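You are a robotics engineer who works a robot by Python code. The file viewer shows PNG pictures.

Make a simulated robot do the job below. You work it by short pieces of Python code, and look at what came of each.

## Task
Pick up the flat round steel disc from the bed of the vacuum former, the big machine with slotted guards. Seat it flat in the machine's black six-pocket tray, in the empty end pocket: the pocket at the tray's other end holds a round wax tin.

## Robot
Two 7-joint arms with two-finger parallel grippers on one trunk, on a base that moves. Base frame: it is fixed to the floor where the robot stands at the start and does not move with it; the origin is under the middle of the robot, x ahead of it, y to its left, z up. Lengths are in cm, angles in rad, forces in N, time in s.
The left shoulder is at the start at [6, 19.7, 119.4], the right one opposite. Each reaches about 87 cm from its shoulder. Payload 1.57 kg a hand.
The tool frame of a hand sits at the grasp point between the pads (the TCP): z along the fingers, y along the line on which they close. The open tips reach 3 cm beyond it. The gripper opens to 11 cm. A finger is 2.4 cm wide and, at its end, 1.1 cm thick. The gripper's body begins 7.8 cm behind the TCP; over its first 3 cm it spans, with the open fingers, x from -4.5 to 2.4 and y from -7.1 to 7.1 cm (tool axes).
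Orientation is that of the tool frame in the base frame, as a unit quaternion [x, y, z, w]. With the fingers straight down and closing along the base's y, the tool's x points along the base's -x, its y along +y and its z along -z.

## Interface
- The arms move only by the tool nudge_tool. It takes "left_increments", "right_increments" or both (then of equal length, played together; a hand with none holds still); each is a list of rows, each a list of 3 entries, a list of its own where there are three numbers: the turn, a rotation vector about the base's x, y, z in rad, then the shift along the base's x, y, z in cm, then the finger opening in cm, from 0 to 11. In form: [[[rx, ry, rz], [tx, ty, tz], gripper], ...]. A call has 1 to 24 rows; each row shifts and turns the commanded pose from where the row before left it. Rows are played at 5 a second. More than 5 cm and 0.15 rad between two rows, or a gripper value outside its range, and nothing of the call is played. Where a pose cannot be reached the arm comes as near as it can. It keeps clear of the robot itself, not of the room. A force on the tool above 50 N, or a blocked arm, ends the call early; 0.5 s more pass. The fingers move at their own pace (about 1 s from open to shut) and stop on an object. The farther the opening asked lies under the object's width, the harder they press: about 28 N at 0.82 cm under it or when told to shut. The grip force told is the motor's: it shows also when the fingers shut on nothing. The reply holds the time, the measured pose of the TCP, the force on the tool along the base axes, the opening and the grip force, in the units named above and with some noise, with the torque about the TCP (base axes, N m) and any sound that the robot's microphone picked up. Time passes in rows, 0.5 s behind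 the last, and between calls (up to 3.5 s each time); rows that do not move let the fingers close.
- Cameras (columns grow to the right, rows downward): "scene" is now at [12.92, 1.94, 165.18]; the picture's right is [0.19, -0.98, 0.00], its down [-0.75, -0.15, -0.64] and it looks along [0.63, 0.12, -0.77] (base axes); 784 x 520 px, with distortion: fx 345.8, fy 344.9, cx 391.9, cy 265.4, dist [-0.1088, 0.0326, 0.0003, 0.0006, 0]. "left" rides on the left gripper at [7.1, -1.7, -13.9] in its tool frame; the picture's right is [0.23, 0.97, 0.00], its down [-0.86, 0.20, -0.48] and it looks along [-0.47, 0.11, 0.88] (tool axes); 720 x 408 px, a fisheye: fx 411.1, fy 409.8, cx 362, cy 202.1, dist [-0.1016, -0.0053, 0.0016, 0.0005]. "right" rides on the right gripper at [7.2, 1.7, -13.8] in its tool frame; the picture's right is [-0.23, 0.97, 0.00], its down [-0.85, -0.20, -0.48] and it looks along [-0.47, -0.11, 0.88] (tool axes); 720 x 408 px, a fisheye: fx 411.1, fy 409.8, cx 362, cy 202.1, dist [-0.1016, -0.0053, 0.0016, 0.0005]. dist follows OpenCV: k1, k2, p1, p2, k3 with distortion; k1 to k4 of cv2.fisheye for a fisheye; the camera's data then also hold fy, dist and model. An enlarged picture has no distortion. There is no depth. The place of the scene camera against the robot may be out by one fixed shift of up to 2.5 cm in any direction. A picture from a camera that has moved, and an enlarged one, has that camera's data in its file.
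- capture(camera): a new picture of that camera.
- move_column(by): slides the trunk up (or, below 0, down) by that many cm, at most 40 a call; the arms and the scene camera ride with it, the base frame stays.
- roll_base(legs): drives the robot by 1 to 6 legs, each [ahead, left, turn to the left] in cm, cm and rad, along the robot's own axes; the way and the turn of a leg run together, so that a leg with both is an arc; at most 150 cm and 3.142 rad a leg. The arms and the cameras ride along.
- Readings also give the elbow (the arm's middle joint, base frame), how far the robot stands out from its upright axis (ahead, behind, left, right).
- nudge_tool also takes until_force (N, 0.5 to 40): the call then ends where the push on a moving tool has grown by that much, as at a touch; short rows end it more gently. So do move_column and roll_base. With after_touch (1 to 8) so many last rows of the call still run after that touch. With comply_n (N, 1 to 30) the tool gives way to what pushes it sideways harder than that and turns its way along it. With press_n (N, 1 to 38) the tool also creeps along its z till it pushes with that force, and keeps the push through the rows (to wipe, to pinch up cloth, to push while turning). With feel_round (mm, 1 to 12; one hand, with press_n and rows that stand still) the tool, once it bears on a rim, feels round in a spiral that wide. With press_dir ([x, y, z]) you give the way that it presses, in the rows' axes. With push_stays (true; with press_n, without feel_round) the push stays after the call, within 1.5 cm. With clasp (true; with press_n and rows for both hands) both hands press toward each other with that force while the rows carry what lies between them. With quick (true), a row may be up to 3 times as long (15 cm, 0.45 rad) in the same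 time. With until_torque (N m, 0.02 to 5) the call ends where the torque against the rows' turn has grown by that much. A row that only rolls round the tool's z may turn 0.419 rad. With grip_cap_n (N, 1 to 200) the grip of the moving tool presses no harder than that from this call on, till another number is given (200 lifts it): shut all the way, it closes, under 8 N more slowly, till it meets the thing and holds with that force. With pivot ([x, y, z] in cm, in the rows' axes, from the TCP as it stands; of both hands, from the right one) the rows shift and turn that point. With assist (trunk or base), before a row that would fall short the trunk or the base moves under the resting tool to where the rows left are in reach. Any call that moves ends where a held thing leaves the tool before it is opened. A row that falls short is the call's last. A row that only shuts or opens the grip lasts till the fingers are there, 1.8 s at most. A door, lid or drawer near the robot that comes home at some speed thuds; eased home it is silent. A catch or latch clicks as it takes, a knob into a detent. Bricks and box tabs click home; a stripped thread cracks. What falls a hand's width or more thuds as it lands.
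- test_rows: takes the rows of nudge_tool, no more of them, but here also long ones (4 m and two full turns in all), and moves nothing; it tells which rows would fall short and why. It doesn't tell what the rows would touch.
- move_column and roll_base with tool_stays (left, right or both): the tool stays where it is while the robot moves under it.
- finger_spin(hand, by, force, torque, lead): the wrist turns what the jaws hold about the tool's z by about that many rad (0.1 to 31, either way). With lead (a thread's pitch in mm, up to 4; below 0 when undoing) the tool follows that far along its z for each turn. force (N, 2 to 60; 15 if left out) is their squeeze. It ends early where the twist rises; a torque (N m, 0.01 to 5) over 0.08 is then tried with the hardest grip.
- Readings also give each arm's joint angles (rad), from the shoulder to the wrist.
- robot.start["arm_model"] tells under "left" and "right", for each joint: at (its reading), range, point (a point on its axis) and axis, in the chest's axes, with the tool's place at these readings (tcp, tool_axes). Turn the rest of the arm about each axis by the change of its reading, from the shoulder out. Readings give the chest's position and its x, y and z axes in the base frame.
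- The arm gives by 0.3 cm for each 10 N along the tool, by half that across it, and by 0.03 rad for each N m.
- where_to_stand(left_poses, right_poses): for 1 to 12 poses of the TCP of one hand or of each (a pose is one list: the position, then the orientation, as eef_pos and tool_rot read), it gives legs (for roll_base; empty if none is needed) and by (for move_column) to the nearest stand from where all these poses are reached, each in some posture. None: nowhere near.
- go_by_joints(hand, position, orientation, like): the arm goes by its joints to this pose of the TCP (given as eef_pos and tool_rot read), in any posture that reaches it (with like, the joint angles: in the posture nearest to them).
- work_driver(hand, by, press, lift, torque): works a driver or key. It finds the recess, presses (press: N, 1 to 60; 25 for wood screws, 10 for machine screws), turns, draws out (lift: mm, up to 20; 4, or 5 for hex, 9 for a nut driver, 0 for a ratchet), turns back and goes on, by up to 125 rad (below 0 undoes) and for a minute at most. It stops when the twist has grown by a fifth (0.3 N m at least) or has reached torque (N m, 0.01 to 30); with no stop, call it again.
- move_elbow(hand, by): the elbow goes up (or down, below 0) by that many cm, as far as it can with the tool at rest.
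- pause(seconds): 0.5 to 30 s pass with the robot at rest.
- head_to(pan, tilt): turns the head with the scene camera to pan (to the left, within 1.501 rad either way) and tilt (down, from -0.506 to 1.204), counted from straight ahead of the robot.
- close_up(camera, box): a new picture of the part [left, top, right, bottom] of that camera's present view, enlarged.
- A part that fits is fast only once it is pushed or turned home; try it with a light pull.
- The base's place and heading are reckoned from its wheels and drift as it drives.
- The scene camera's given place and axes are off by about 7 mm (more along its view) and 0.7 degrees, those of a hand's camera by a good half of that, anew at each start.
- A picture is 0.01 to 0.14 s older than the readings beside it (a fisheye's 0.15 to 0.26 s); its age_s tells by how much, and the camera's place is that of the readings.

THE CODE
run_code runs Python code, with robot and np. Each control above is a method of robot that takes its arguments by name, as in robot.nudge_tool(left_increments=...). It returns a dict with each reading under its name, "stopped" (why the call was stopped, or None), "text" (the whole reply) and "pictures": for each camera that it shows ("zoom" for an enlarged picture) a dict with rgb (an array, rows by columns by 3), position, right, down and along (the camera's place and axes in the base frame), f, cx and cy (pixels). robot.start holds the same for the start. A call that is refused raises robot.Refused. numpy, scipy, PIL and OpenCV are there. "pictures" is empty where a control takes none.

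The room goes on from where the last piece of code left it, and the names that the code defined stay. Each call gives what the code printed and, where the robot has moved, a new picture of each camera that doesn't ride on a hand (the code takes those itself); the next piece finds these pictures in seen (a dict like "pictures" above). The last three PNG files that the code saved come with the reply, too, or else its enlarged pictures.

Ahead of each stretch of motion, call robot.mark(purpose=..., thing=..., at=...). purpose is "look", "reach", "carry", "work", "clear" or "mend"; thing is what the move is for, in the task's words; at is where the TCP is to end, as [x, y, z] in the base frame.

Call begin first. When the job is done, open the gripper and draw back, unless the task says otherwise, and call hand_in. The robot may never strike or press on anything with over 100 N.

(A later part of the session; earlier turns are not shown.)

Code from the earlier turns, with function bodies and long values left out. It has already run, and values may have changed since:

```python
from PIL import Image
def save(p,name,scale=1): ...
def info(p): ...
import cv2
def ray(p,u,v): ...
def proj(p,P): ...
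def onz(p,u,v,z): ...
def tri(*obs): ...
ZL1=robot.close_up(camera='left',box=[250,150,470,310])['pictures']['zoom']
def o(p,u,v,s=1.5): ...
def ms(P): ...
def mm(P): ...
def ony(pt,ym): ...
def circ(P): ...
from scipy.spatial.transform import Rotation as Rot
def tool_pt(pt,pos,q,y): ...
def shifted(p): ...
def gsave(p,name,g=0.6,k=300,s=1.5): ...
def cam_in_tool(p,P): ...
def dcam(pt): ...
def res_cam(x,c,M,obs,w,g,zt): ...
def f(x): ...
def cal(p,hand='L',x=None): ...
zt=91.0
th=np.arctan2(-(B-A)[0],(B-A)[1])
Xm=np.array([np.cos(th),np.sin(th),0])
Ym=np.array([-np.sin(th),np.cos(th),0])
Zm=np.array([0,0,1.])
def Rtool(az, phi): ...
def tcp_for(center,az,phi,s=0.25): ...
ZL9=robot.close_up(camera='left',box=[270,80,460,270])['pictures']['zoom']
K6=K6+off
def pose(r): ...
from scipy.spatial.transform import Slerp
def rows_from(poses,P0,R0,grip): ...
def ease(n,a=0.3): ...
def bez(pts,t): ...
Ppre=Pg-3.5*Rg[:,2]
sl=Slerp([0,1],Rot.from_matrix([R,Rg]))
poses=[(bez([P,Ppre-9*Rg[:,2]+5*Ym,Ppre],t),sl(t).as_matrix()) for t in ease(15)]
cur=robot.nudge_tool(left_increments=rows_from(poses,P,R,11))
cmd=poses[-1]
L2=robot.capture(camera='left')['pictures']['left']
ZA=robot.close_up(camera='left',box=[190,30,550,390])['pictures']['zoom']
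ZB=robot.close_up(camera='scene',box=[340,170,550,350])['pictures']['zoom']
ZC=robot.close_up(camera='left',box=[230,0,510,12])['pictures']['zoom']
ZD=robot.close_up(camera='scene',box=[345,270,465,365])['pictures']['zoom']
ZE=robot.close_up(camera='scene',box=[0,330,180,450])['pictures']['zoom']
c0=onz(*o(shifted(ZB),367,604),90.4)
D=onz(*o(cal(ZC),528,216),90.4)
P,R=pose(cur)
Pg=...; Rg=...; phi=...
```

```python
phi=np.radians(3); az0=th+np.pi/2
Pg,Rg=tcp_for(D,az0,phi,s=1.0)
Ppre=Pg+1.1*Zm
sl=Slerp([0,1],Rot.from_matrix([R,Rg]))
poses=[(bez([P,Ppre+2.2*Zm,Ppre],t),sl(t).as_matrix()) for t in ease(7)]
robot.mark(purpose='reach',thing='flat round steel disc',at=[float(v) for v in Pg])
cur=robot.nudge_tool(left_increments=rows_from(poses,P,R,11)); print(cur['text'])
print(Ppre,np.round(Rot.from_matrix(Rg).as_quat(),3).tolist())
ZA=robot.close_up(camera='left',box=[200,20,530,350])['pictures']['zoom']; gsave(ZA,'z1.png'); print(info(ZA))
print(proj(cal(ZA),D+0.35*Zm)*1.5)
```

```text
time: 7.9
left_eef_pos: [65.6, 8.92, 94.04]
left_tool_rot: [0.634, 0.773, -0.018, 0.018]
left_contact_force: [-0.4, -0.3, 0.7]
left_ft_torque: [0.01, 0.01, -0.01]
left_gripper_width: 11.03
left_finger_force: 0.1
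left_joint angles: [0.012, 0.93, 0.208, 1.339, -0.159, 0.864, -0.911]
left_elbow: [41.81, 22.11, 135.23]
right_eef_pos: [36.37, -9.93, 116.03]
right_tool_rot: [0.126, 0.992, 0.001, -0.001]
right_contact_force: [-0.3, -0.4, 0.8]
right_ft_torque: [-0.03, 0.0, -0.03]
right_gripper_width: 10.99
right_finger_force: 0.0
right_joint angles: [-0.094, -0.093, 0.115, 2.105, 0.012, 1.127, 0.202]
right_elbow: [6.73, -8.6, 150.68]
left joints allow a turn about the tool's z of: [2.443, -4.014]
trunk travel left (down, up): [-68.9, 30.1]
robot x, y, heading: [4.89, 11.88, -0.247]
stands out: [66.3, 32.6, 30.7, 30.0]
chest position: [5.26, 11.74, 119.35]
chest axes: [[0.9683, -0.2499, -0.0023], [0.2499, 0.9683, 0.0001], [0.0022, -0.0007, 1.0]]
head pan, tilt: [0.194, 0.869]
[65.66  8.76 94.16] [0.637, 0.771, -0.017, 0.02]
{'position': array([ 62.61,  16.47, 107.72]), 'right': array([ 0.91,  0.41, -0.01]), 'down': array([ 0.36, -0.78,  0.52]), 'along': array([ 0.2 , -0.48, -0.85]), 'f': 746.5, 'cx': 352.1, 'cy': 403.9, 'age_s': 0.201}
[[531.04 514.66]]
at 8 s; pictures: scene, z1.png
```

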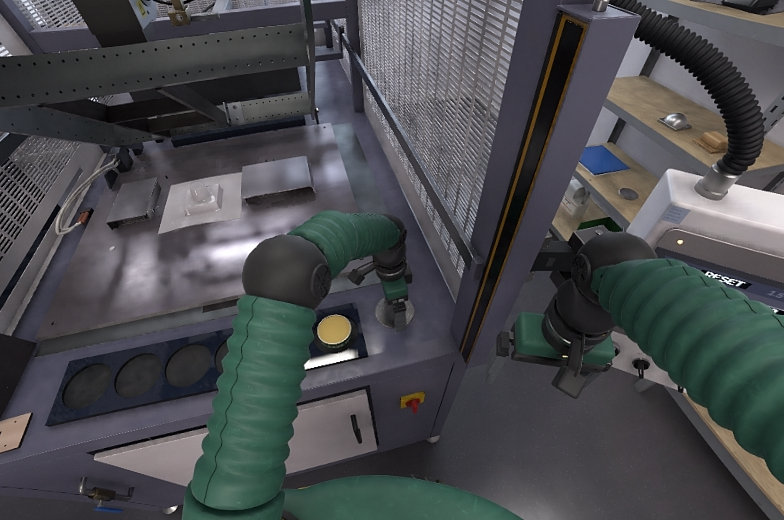

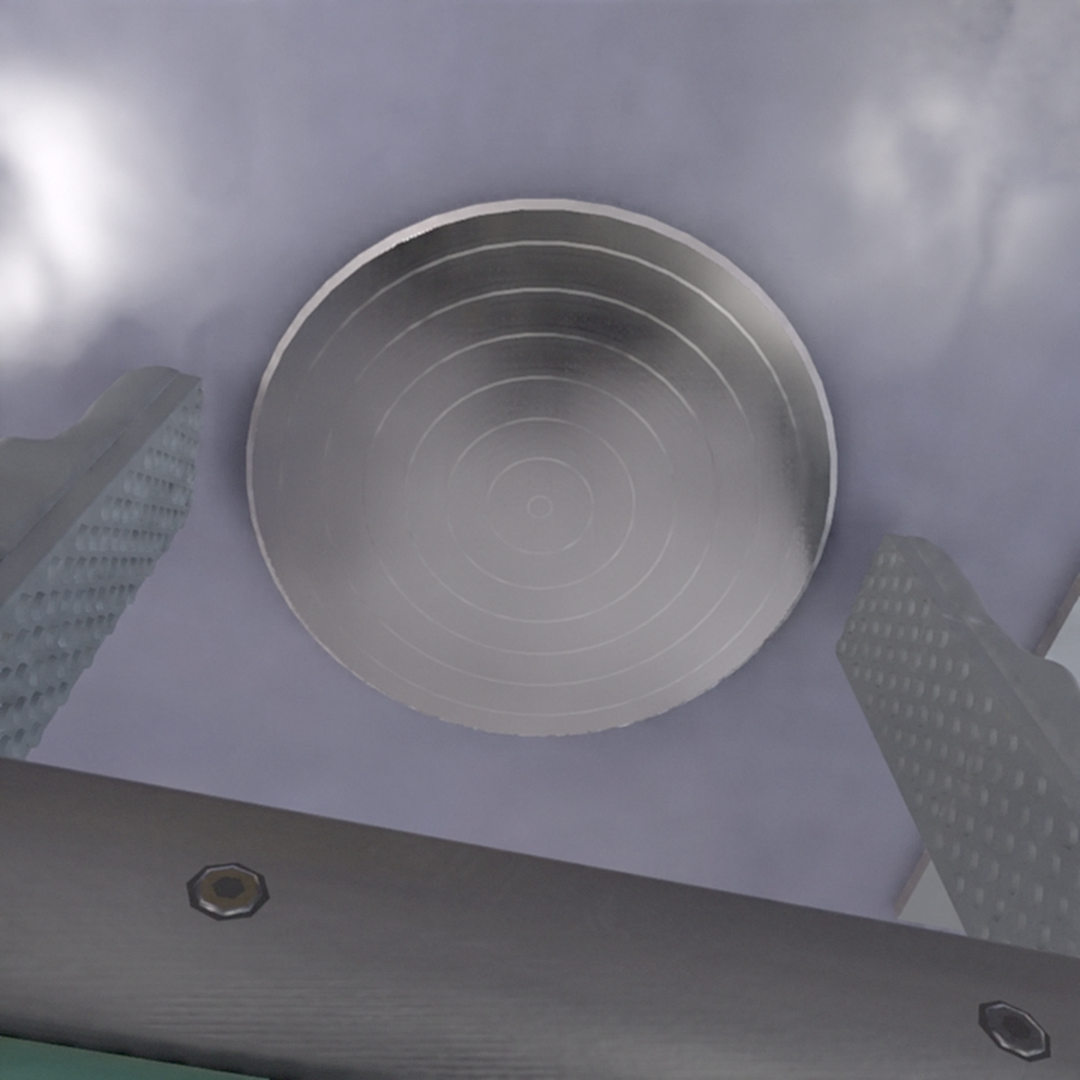

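```python
P,R=pose(cur)
print(tri(o(cal(ZC),528,216),o(cal(ZA),540,507)))
D2=onz(*o(cal(ZA),540,507),90.35); print(D2, R.T@(D2-P))
print(circ([onz(*o(cal(ZA),u,v),90.25) for u,v in [(247,465),(837,470),(540,198),(540,737)]]))
D=np.r_[D2[:2],90]
Pg,Rg=tcp_for(D,az0,phi,s=1.05)
d=Pg-P; print(d)
rv=Rot.from_matrix(Rg@R.T).as_rotvec(); print(np.round(rv,4).tolist())
rows=[[[0,0,0],[float(d[0]),float(d[1]),-0.35],11],[[0,0,0],[0,0,-0.3],11],[[0,0,0],[0,0,-0.15],11]]+[[[0,0,0],[0,0,-0.08],11]]*10
cur=robot.nudge_tool(left_increments=rows,until_force=3); print(cur['text'])
ZA=robot.close_up(camera='left',box=[200,20,530,350])['pictures']['zoom']; gsave(ZA,'z1.png')
```

```text
(array([65.72,  8.81, 90.03]), [0.07935828147947298, 0.079358281479513])
[65.72  8.99 90.35] [0.23 0.15 3.68]
(array([65.73,  9.01]), np.float64(4.962272401344511), array([-0., -0.,  0.,  0.]))
[ 0.12  0.08 -0.98]
[-0.0007, -0.0052, -0.0074]
time: 10.2
left_eef_pos: [65.7, 8.95, 93.05]
left_tool_rot: [0.635, 0.772, -0.017, 0.019]
left_contact_force: [-0.3, 0.2, 1.9]
left_ft_torque: [0.03, -0.08, 0.02]
left_gripper_width: 11.03
left_finger_force: 0.1
left_joint angles: [0.009, 0.951, 0.204, 1.332, -0.162, 0.846, -0.909]
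left_elbow: [42.14, 21.9, 134.9]
right_eef_pos: [36.35, -9.91, 116.04]
right_tool_rot: [0.126, 0.992, 0.001, -0.001]
right_contact_force: [0.7, -0.2, -0.1]
right_ft_torque: [-0.01, -0.01, -0.01]
right_gripper_width: 10.99
right_finger_force: 0.1
right_joint angles: [-0.094, -0.091, 0.115, 2.103, 0.012, 1.127, 0.202]
right_elbow: [6.73, -8.6, 150.68]
left joints allow a turn about the tool's z of: [2.443, -4.014]
trunk travel left (down, up): [-68.9, 30.1]
robot x, y, heading: [4.89, 11.88, -0.247]
stands out: [66.4, 32.6, 30.7, 30.0]
chest position: [5.22, 11.76, 119.35]
chest axes: [[0.9682, -0.25, -0.0019], [0.25, 0.9682, 0.0], [0.0018, -0.0005, 1.0]]
head pan, tilt: [0.194, 0.869]
stopped in row 9 (left hand): the force on the tool changed by as much as was asked; the commanded pose now lies on the row's line, as far along as the tool got
at 10 s; pictures: scene, z1.png
```

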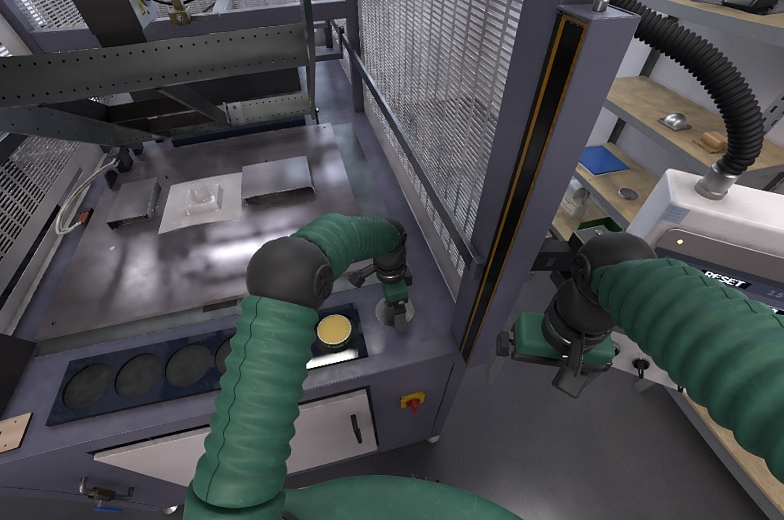

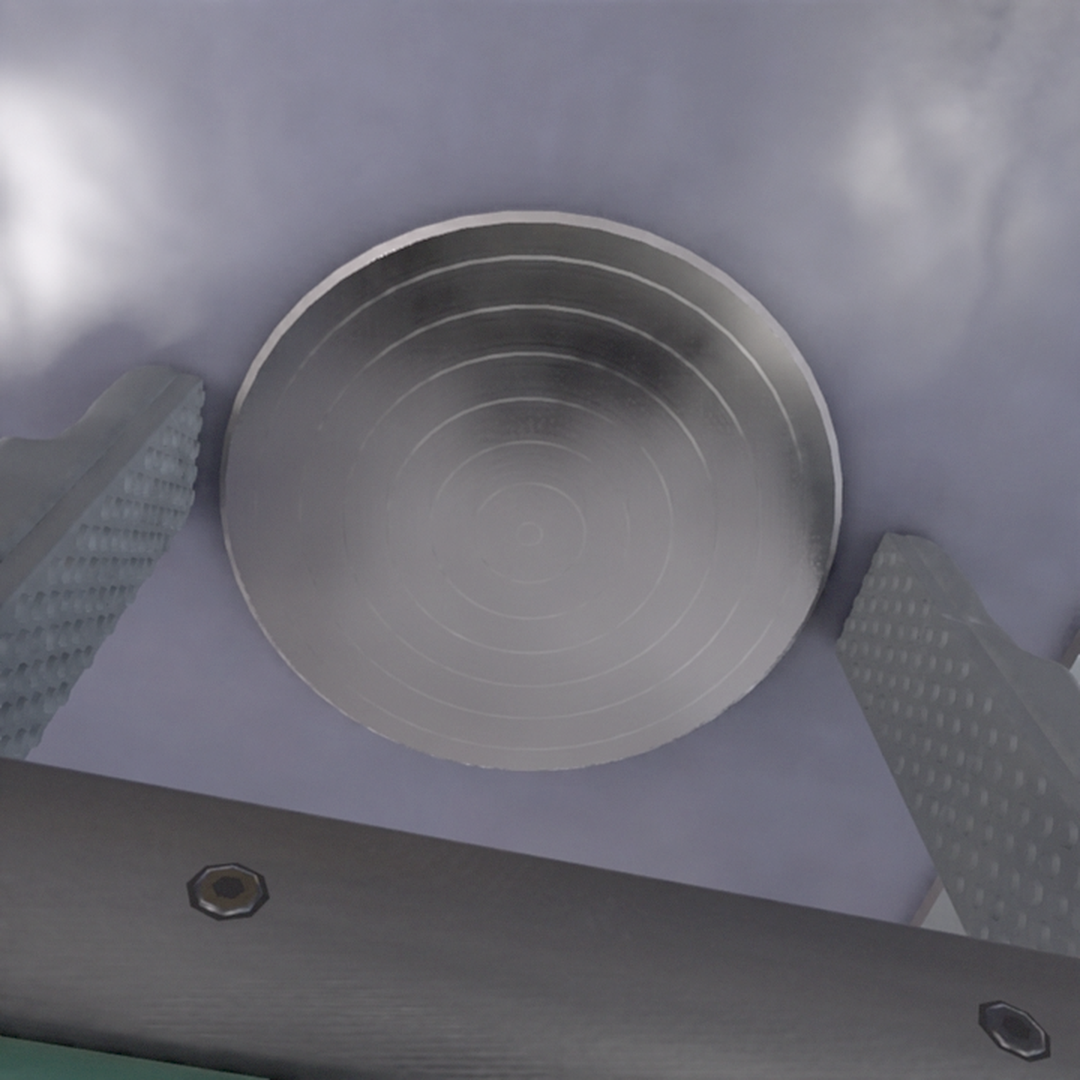

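```python
z3=[0,0,0]
cur=robot.nudge_tool(left_increments=[[z3,z3,9.0],[z3,z3,9.0],[z3,z3,9.0]],grip_cap_n=22); print(cur['text'])
Pgrip,Rgrip=pose(cur)
ZG=robot.close_up(camera='left',box=[200,20,530,350])['pictures']['zoom']; gsave(ZG,'z1.png')
```

```text
time: 11.3
left_eef_pos: [65.74, 9.07, 93.08]
left_tool_rot: [0.638, 0.769, -0.019, 0.02]
left_contact_force: [0.2, 1.4, 1.2]
left_mean force: [0.03, 0.29, 1.01]
left_ft_torque: [0.02, -0.05, 0.02]
left_gripper_width: 9.84
left_finger_force: 21.6
left_joint angles: [0.017, 0.948, 0.209, 1.34, -0.162, 0.84, -0.92]
left_elbow: [42.19, 22.46, 134.66]
right_eef_pos: [36.35, -9.9, 116.04]
right_tool_rot: [0.126, 0.992, 0.001, -0.001]
right_contact_force: [-0.9, -0.5, -0.9]
right_mean force: [0.03, -0.29, 0.15]
right_ft_torque: [-0.01, -0.01, 0.03]
right_gripper_width: 10.99
right_finger_force: 0.0
right_joint angles: [-0.094, -0.091, 0.115, 2.103, 0.012, 1.127, 0.202]
right_elbow: [6.73, -8.6, 150.68]
left joints allow a turn about the tool's z of: [2.443, -4.014]
trunk travel left (down, up): [-68.9, 30.1]
robot x, y, heading: [4.89, 11.88, -0.247]
stands out: [65.9, 32.6, 30.7, 30.0]
chest position: [5.23, 11.77, 119.35]
chest axes: [[0.9682, -0.25, -0.0019], [0.25, 0.9682, -0.0001], [0.0019, -0.0004, 1.0]]
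head pan, tilt: [0.194, 0.869]
at 11 s; pictures: scene, z1.png
```

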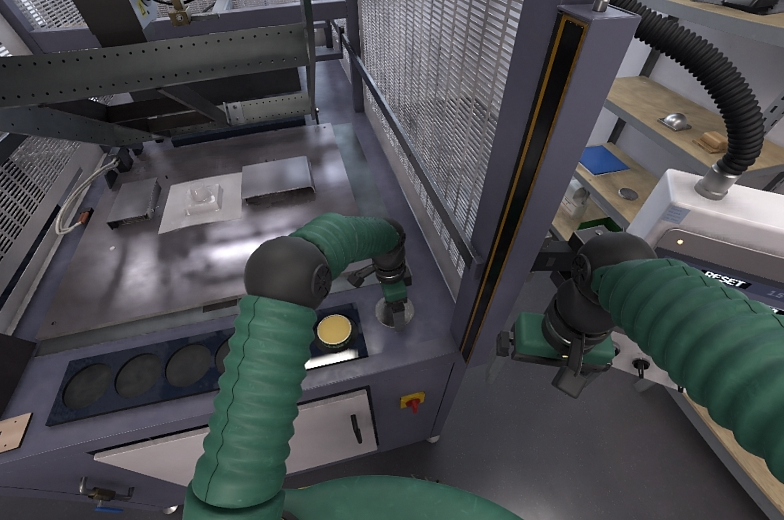

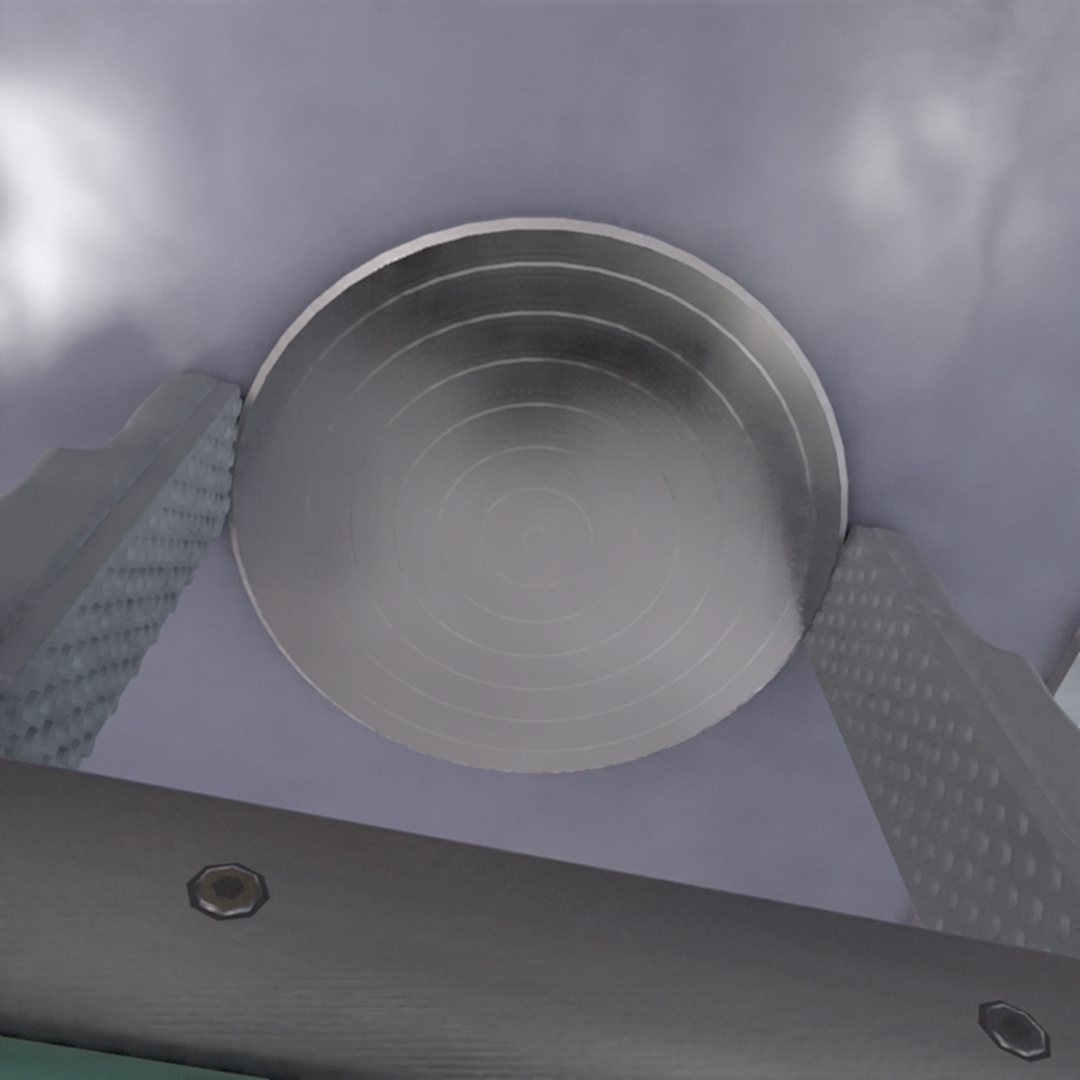

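```python
az1=np.radians(215)
Pp,Rp=tcp_for(K6,az1,phi,s=1.15)
robot.mark(purpose='carry',thing='flat round steel disc',at=[float(v) for v in Pp])
cur=robot.nudge_tool(left_increments=[[z3,[0,0,dz],9.0] for dz in (0.3,0.8,1.1,0.8)]); print(cur['text'])
ZH=robot.close_up(camera='left',box=[200,20,530,350])['pictures']['zoom']; gsave(ZH,'z1.png')
print('tin top',tri(o(cal(ZL9),602,560),o(cal(ZL1),456,660)))
```

```text
time: 13.3
left_eef_pos: [65.7, 8.84, 96.08]
left_tool_rot: [0.638, 0.769, -0.02, 0.021]
left_contact_force: [-0.7, 0.3, -2.9]
left_ft_torque: [0.03, 0.01, -0.03]
left_gripper_width: 9.84
left_finger_force: 21.2
left_joint angles: [0.019, 0.892, 0.218, 1.337, -0.154, 0.901, -0.922]
left_elbow: [41.34, 22.41, 135.96]
right_eef_pos: [36.39, -9.91, 116.03]
right_tool_rot: [0.126, 0.992, 0.001, -0.001]
right_contact_force: [0.3, -0.7, -0.3]
right_ft_torque: [-0.03, -0.01, 0.02]
right_gripper_width: 10.99
right_finger_force: 0.0
right_joint angles: [-0.094, -0.093, 0.115, 2.105, 0.012, 1.129, 0.202]
right_elbow: [6.73, -8.6, 150.68]
left joints allow a turn about the tool's z of: [2.443, -4.189]
trunk travel left (down, up): [-68.9, 30.1]
robot x, y, heading: [4.89, 11.88, -0.247]
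stands out: [66.0, 32.6, 30.7, 30.0]
chest position: [5.29, 11.76, 119.35]
chest axes: [[0.9682, -0.25, -0.0025], [0.25, 0.9682, -0.0001], [0.0024, -0.0005, 1.0]]
head pan, tilt: [0.194, 0.869]
tin top (array([59.5 , 23.69, 92.71]), [0.0027126727208643463, 0.0027126727208529717])
at 13 s; pictures: scene, z1.png
```

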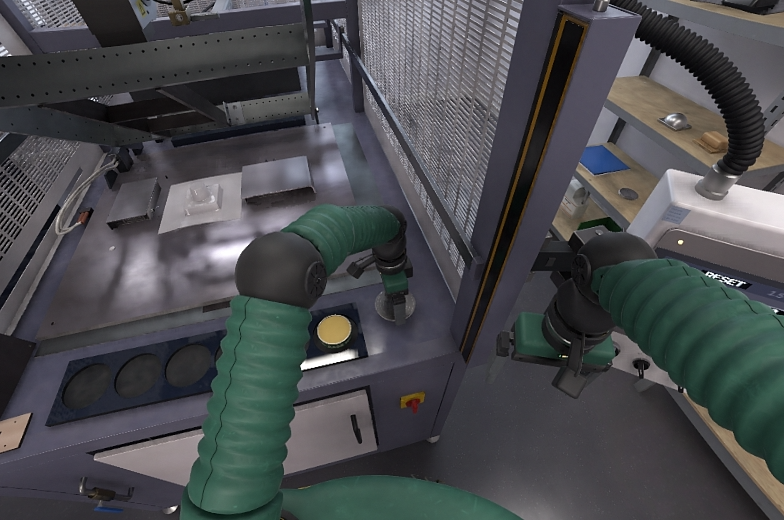

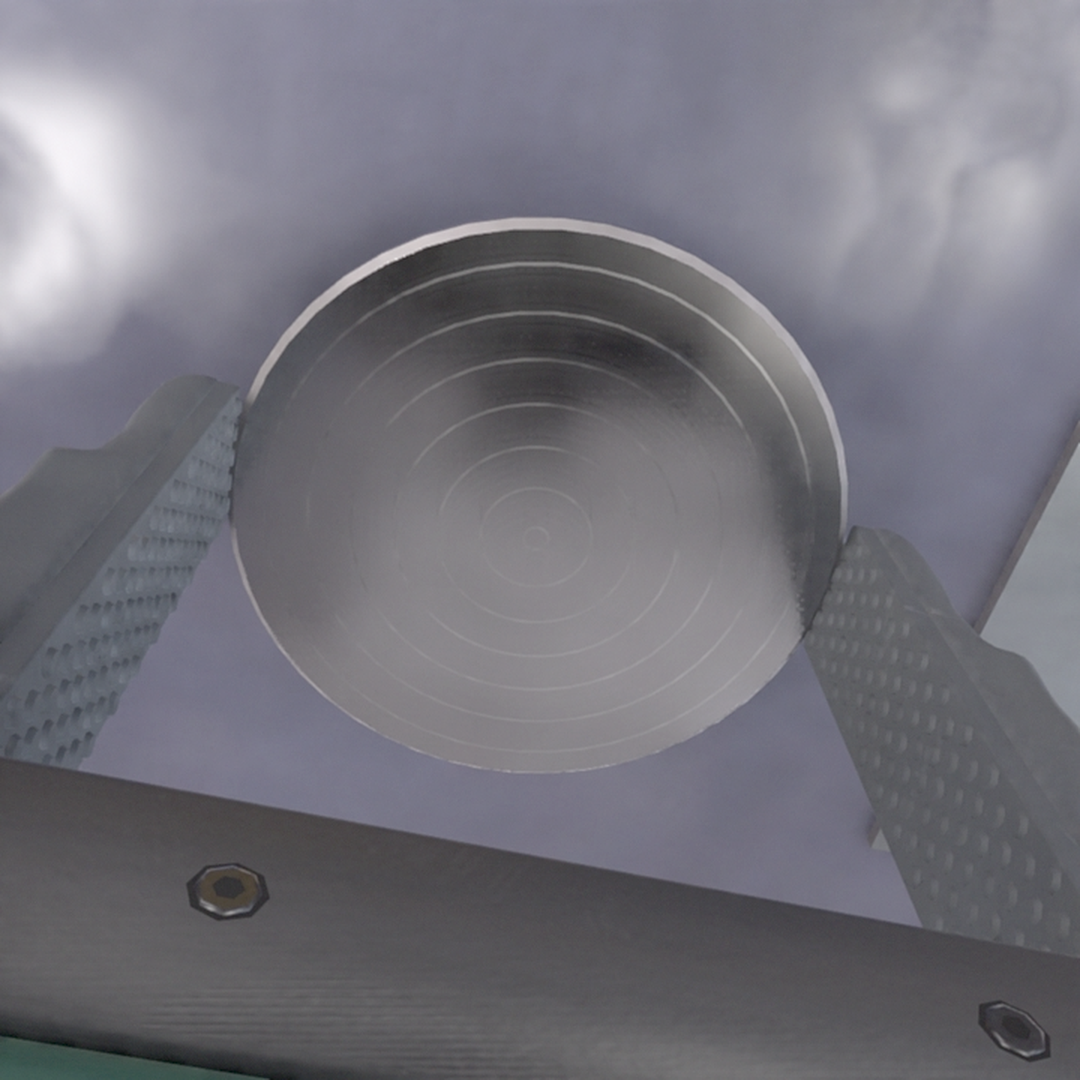

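```python
P,R=pose(cur)
dt=Rgrip.T@(onz(*o(cal(ZG),536,538),90.4)-Pgrip); print('disc top centre in tool',dt)
dyaw=np.pi/2
Rp=Rot.from_rotvec([0,0,dyaw]).as_matrix()@Rgrip
Pp=K6+0.4*Zm-Rp@dt
Pup=Pp+2.5*Zm
ctrl=[P,P+8*Zm+6*Ym,Pup+4*Zm-10*Ym,Pup]
tt=np.linspace(0,1,500); pts=np.array([bez(ctrl,t) for t in tt]); ss=np.r_[0,np.cumsum(np.linalg.norm(np.diff(pts,axis=0),axis=1))]
sl=Slerp([0,1],Rot.from_matrix([R,Rp]))
poses=[(bez(ctrl,np.interp(e*ss[-1],ss,tt)),sl(min(e,1)).as_matrix()) for e in ease(24,0.3)]
rows=rows_from(poses,P,R,9.0)
print(np.array([mm(p) for p,_ in poses])[:9], max(np.linalg.norm(r_[1]) for r_ in rows))
t=robot.test_rows(left_increments=rows)['text']; print(t)
if 'every row is in reach' in t:
    robot.mark(purpose='carry',thing='flat round steel disc',at=[float(v) for v in Pp])
    cur=robot.nudge_tool(left_increments=rows); print(cur['text']); print(Pup,np.round(Rot.from_matrix(Rp).as_quat(),3).tolist())
    ZI=robot.close_up(camera='left',box=[170,0,560,370])['pictures']['zoom']; gsave(ZI,'z1.png')
    ZJ=robot.close_up(camera='scene',box=[0,310,180,450])['pictures']['zoom']; gsave(ZJ,'z2.png')
```

```text
disc top centre in tool [ 0.04 -0.06  2.68]
[[ 10.77  -8.94  96.41]
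 [ 10.75  -7.92  97.21]
 [ 10.68  -6.03  98.11]
 [ 10.57  -3.37  98.93]
 [ 10.42  -0.09  99.6 ]
 [ 10.24   3.63 100.11]
 [ 10.04   7.6  100.47]
 [  9.84  11.62 100.71]
 [  9.63  15.65 100.84]] 4.0348094422871705
every row is in reach
time: 18.5
left_eef_pos: [48.35, 81.8, 96.55]
left_tool_rot: [-0.096, 0.995, 0.002, 0.024]
left_contact_force: [0.7, -1.1, -2.0]
left_ft_torque: [0.04, 0.01, -0.05]
left_gripper_width: 9.84
left_finger_force: 21.7
left_joint angles: [1.216, 1.189, -0.18, 0.717, 0.218, 1.213, -0.911]
left_elbow: [32.44, 54.24, 127.69]
right_eef_pos: [36.4, -9.76, 116.18]
right_tool_rot: [0.126, 0.992, 0.0, -0.001]
right_contact_force: [-0.2, 0.1, -0.8]
right_ft_torque: [-0.02, -0.02, 0.03]
right_gripper_width: 10.99
right_finger_force: 0.1
right_joint angles: [-0.091, -0.089, 0.11, 2.103, 0.014, 1.127, 0.194]
right_elbow: [6.76, -8.78, 150.78]
left joints allow a turn about the tool's z of: [2.269, -4.014]
trunk travel left (down, up): [-68.9, 30.1]
robot x, y, heading: [4.89, 11.88, -0.247]
stands out: [40.3, 32.7, 84.9, 30.0]
chest position: [5.25, 12.03, 119.24]
chest axes: [[0.9682, -0.25, -0.0012], [0.25, 0.9682, -0.0027], [0.0018, 0.0024, 1.0]]
head pan, tilt: [0.194, 0.869]
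[48.32 81.35 96.58] [-0.093, 0.995, 0.001, 0.028]
at 18 s; pictures: scene, z1.png, z2.png
```

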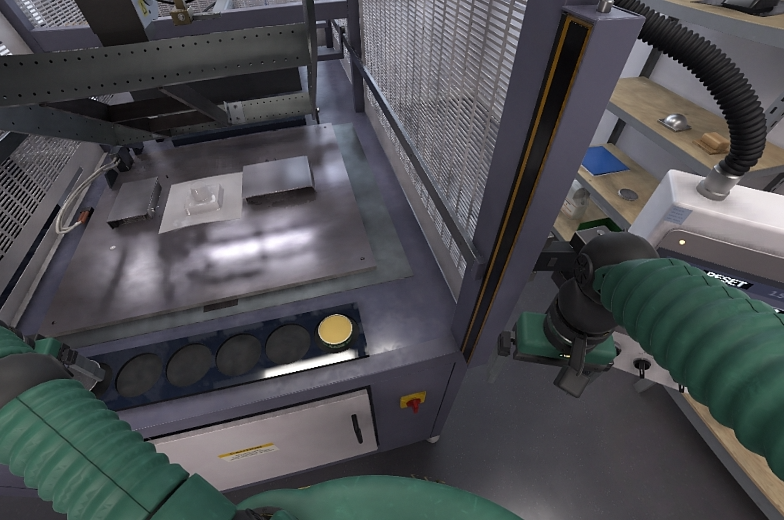

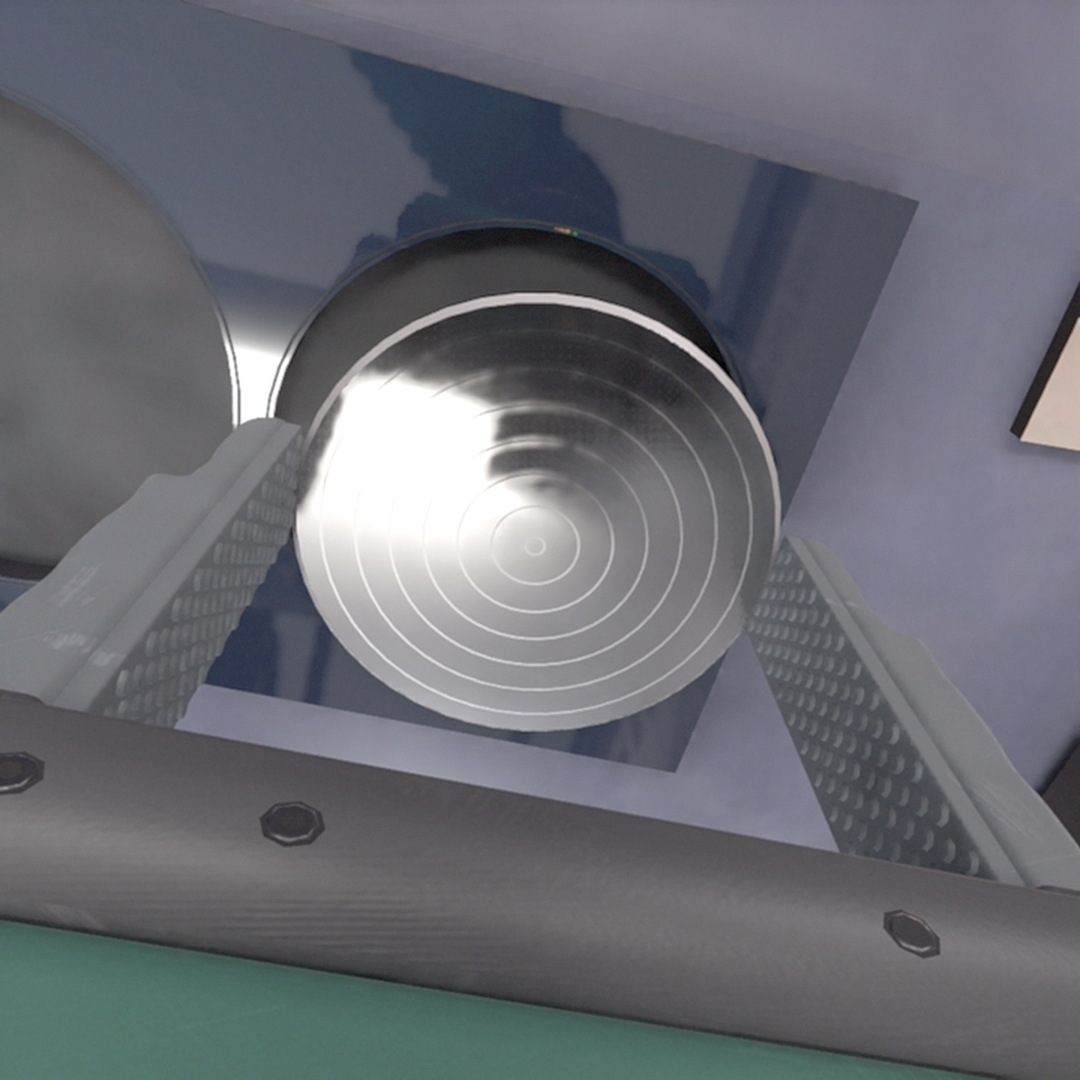

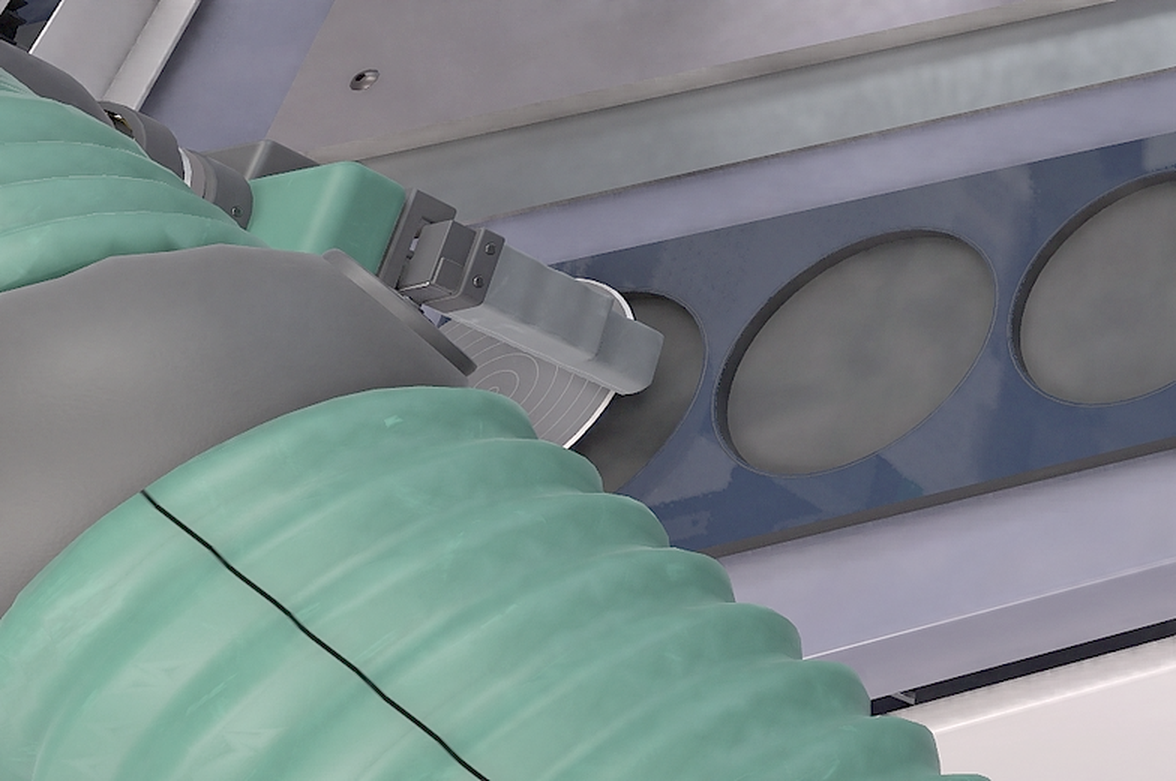

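```python
P,R=pose(cur)
cI=cal(ZI)
c6=circ([onz(*o(cI,u,v),zt) for u,v in [(274,412),(290,357),(335,293),(420,241),(510,227),(570,235),(650,272),(725,360)]]); print(c6)
B1=onz(*o(cI,919,202),zt); B2=onz(*o(cI,676,773),zt); print(B1,B2,np.linalg.norm(B2-B1))
print('p1 rel',mm(np.array([59.67,23.73,91])))
print('from corners',(B1+B2)/2-6.55*Ym)
dc=P+R@dt; print('disc',dc,onz(*o(cI,535,546),dc[2]))
im=np.ascontiguousarray(cv2.resize(np.clip((ZI['rgb']/255.)**0.5*330,0,255).astype(np.uint8),None,fx=2,fy=2,interpolation=cv2.INTER_CUBIC))
for a in np.linspace(0,2*np.pi,48,endpoint=False):
    u,v=proj(cI,[c6[0][0]+c6[1]*np.cos(a),c6[0][1]+c6[1]*np.sin(a),zt])[0]; cv2.circle(im,(int(u*2+1),int(v*2+1)),2,(255,0,0),-1)
Image.fromarray(im[200:1100,250:1150]).save('z1.png')
```

```text
(array([48.67, 80.91]), np.float64(5.429918932951989), array([-0.01,  0.01,  0.01, -0.  , -0.01, -0.  ,  0.  ,  0.  ]))
[39.97 85.85 91.  ] [54.84 88.78 91.  ] 15.156222067002652
p1 rel [ 7.66  6.54 91.  ]
from corners [48.64 80.88 91.  ]
disc [48.45 81.76 93.87] [48.62 81.58 93.87]
at 18 s; pictures: z1.png
```

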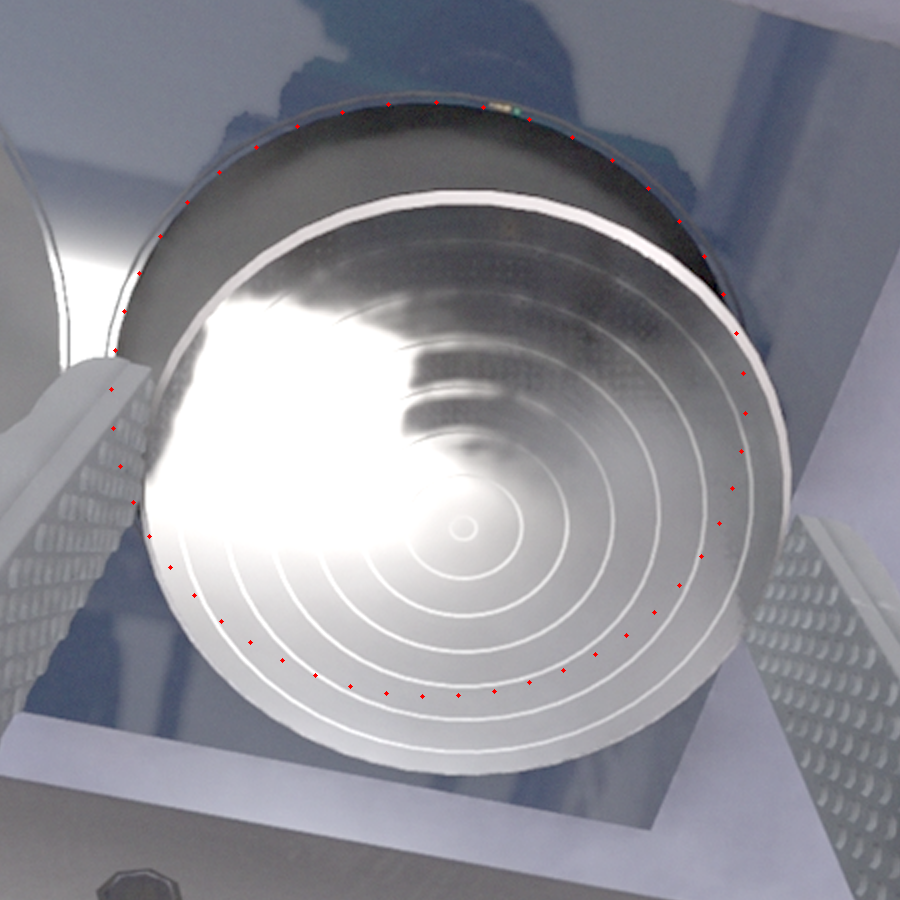

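```python
d=np.array([48.66-48.62,80.90-81.58,0])
robot.mark(purpose='carry',thing='flat round steel disc',at=[float(P[0]+d[0]),float(P[1]+d[1]),94.05])
rows=[[z3,[float(d[0]*a),float(d[1]*a),dz],9.0] for a,dz in [(0.3,-0.4),(0.4,-0.8),(0.25,-0.65),(0.05,-0.3)]]
cur=robot.nudge_tool(left_increments=rows,until_force=4); print(cur['text'])
ZK=robot.close_up(camera='left',box=[200,20,530,350])['pictures']['zoom']; gsave(ZK,'z1.png',0.5,320)
```

```text
time: 20.7
left_eef_pos: [48.32, 80.88, 94.5]
left_tool_rot: [-0.096, 0.995, 0.002, 0.023]
left_contact_force: [0.2, -0.4, -2.5]
left_ft_torque: [-0.02, 0.0, -0.01]
left_gripper_width: 9.84
left_finger_force: 21.5
left_joint angles: [1.206, 1.175, -0.176, 0.819, 0.22, 1.127, -0.918]
left_elbow: [32.59, 54.06, 128.28]
right_eef_pos: [36.42, -9.74, 116.18]
right_tool_rot: [0.126, 0.992, 0.0, -0.001]
right_contact_force: [0.2, 0.7, 0.0]
right_ft_torque: [0.01, 0.0, -0.03]
right_gripper_width: 10.99
right_finger_force: 0.1
right_joint angles: [-0.091, -0.089, 0.11, 2.103, 0.014, 1.127, 0.195]
right_elbow: [6.76, -8.78, 150.78]
left joints allow a turn about the tool's z of: [2.269, -4.189]
trunk travel left (down, up): [-68.9, 30.1]
robot x, y, heading: [4.89, 11.88, -0.247]
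stands out: [40.3, 32.7, 84.1, 30.0]
chest position: [5.27, 12.04, 119.24]
chest axes: [[0.9682, -0.25, -0.0013], [0.25, 0.9682, -0.0028], [0.002, 0.0024, 1.0]]
head pan, tilt: [0.194, 0.869]
at 21 s; pictures: scene, z1.png
```

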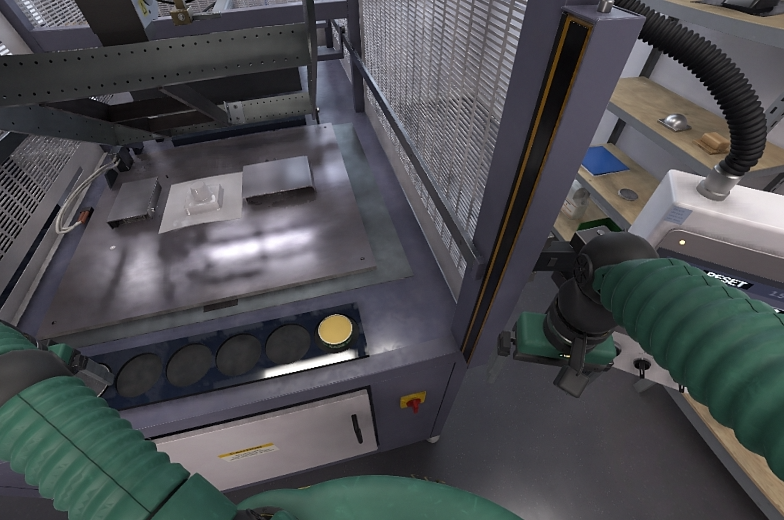

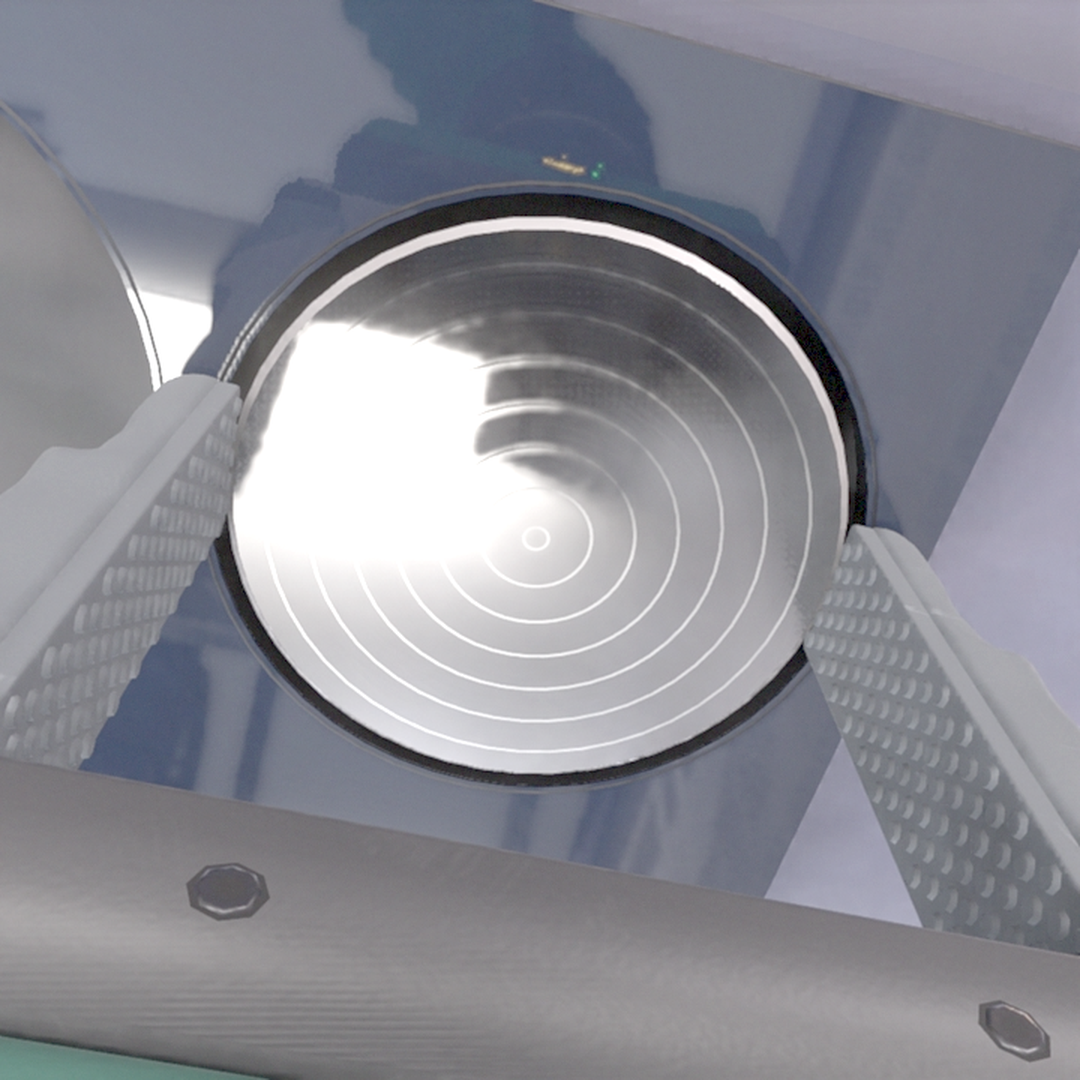

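```python
P,R=pose(cur); cK=cal(ZK)
c6=circ([onz(*o(cK,u,v),zt) for u,v in [(535,193),(866,480),(535,785),(217,545),(300,693),(750,708),(760,272),(320,268)]]); print(c6)
dc=onz(*o(cK,536,538),(P+R@dt)[2]); d=np.clip(c6[0]-dc[:2],-0.15,0.15); print(dc,d)
rows=[[z3,[float(d[0]),float(d[1]),-0.2],9.0]]+[[z3,[0,0,-0.1],9.0]]*10
cur=robot.nudge_tool(left_increments=rows,until_force=3); print(cur['text'])
ZK=robot.close_up(camera='left',box=[200,20,530,350])['pictures']['zoom']; gsave(ZK,'z1.png',0.5,320)
```

```text
(array([48.66, 80.97]), np.float64(5.43495567959958), array([ 0.  ,  0.04,  0.04, -0.02,  0.02, -0.08,  0.01, -0.01]))
[48.37 80.86 91.82] [0.15 0.12]
time: 21.8
left_eef_pos: [48.47, 80.9, 94.19]
left_tool_rot: [-0.096, 0.995, 0.002, 0.023]
left_contact_force: [1.3, 0.4, -2.2]
left_ft_torque: [-0.03, 0.04, -0.03]
left_gripper_width: 9.84
left_finger_force: 21.5
left_joint angles: [1.206, 1.19, -0.176, 0.792, 0.218, 1.138, -0.913]
left_elbow: [32.59, 53.94, 127.89]
right_eef_pos: [36.44, -9.72, 116.17]
right_tool_rot: [0.126, 0.992, 0.0, -0.001]
right_contact_force: [-0.7, -0.1, -0.2]
right_ft_torque: [-0.02, 0.02, 0.0]
right_gripper_width: 10.99
right_finger_force: 0.0
right_joint angles: [-0.091, -0.089, 0.112, 2.103, 0.014, 1.127, 0.195]
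right_elbow: [6.51, -8.43, 150.64]
left joints allow a turn about the tool's z of: [2.269, -4.189]
trunk travel left (down, up): [-68.9, 30.1]
robot x, y, heading: [4.89, 11.88, -0.247]
stands out: [40.3, 32.7, 84.3, 30.0]
chest position: [5.27, 12.03, 119.24]
chest axes: [[0.9682, -0.25, -0.0014], [0.25, 0.9682, -0.0028], [0.002, 0.0024, 1.0]]
head pan, tilt: [0.194, 0.869]
stopped in row 3 (left hand): the force on the tool changed by as much as was asked; the commanded pose now lies on the row's line, as far along as the tool got
at 22 s; pictures: scene, z1.png
```

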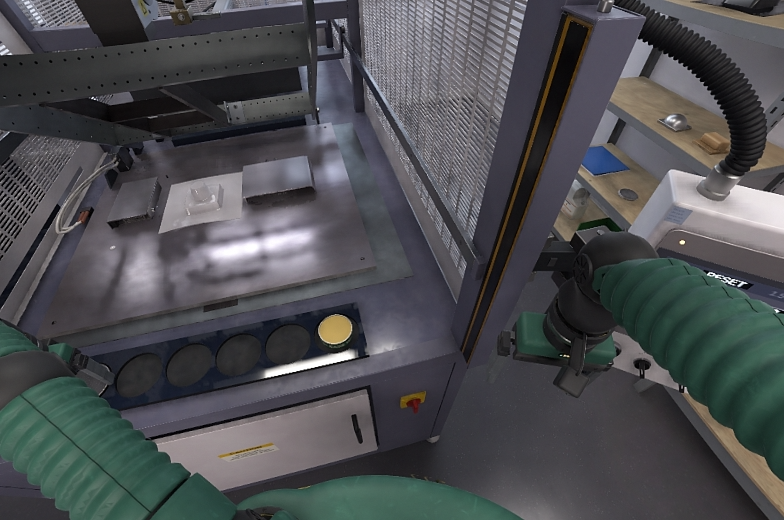

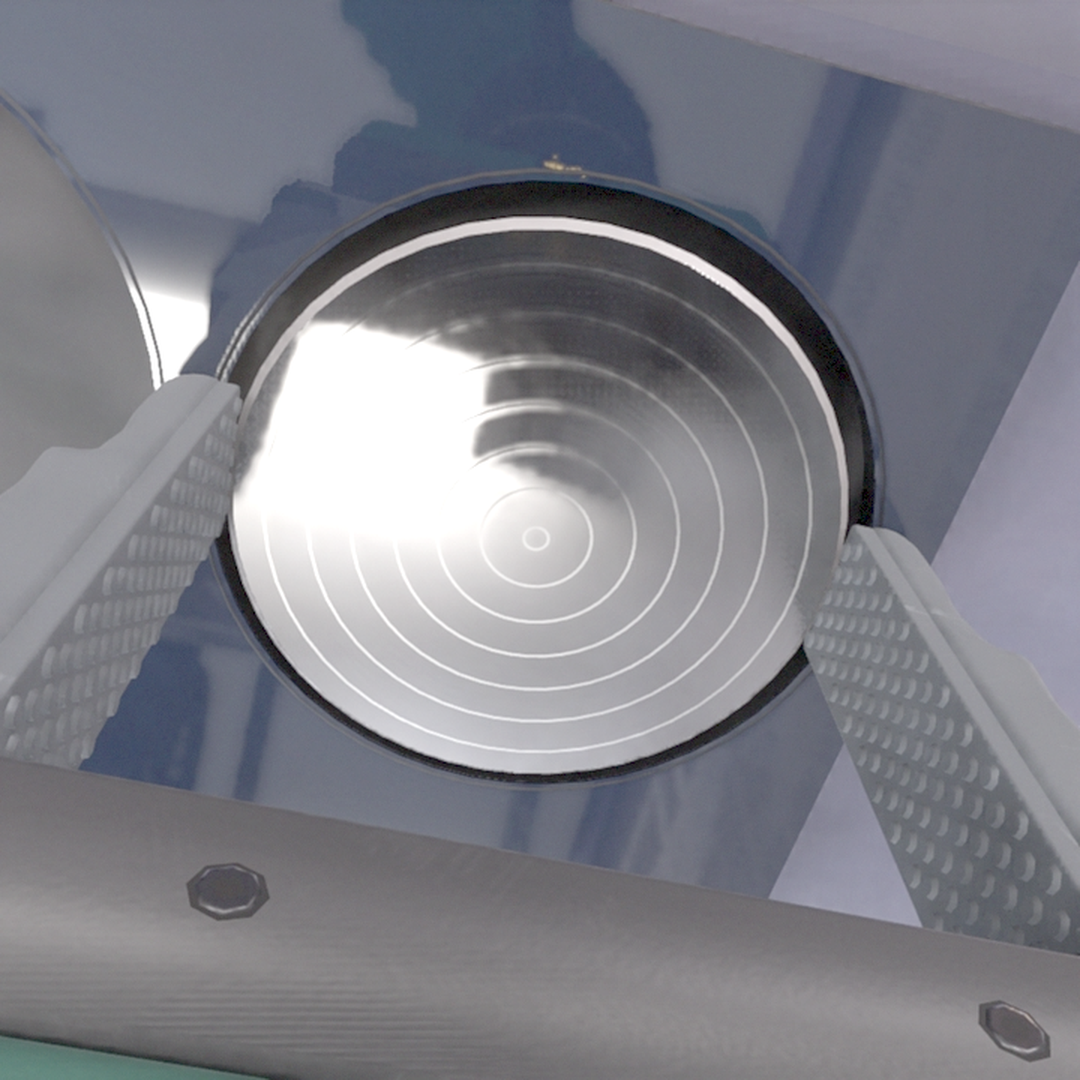

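```python
P,R=pose(cur)
Pend=P+15*Zm-17*Xm-14*Ym
robot.mark(purpose='clear',thing='flat round steel disc',at=[float(v) for v in Pend])
cur=robot.nudge_tool(left_increments=[[z3,z3,11],[z3,z3,11]]); print(cur['text'])
ZM=robot.close_up(camera='left',box=[200,20,530,350])['pictures']['zoom']; gsave(ZM,'z1.png',0.5,320)
```

```text
time: 22.6
left_eef_pos: [48.5, 80.9, 94.2]
left_tool_rot: [-0.096, 0.995, 0.003, 0.022]
left_contact_force: [0.5, -0.5, 0.1]
left_mean force: [-0.19, -0.14, -0.54]
left_ft_torque: [0.0, -0.01, 0.02]
left_gripper_width: 11.0
left_finger_force: 0.1
left_joint angles: [1.206, 1.197, -0.176, 0.78, 0.218, 1.147, -0.911]
left_elbow: [32.77, 54.32, 127.43]
right_eef_pos: [36.41, -9.76, 116.18]
right_tool_rot: [0.126, 0.992, 0.0, -0.001]
right_contact_force: [0.7, 0.9, 0.3]
right_mean force: [0.11, 0.01, 0.13]
right_ft_torque: [0.01, 0.0, 0.06]
right_gripper_width: 10.99
right_finger_force: 0.0
right_joint angles: [-0.091, -0.089, 0.112, 2.103, 0.014, 1.127, 0.195]
right_elbow: [6.44, -8.29, 150.67]
left joints allow a turn about the tool's z of: [2.269, -4.189]
trunk travel left (down, up): [-68.9, 30.1]
robot x, y, heading: [4.89, 11.88, -0.247]
stands out: [40.3, 32.7, 84.8, 30.0]
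chest position: [5.24, 11.99, 119.24]
chest axes: [[0.9682, -0.25, -0.0012], [0.25, 0.9682, -0.0024], [0.0018, 0.002, 1.0]]
head pan, tilt: [0.194, 0.869]
at 23 s; pictures: scene, z1.png
```

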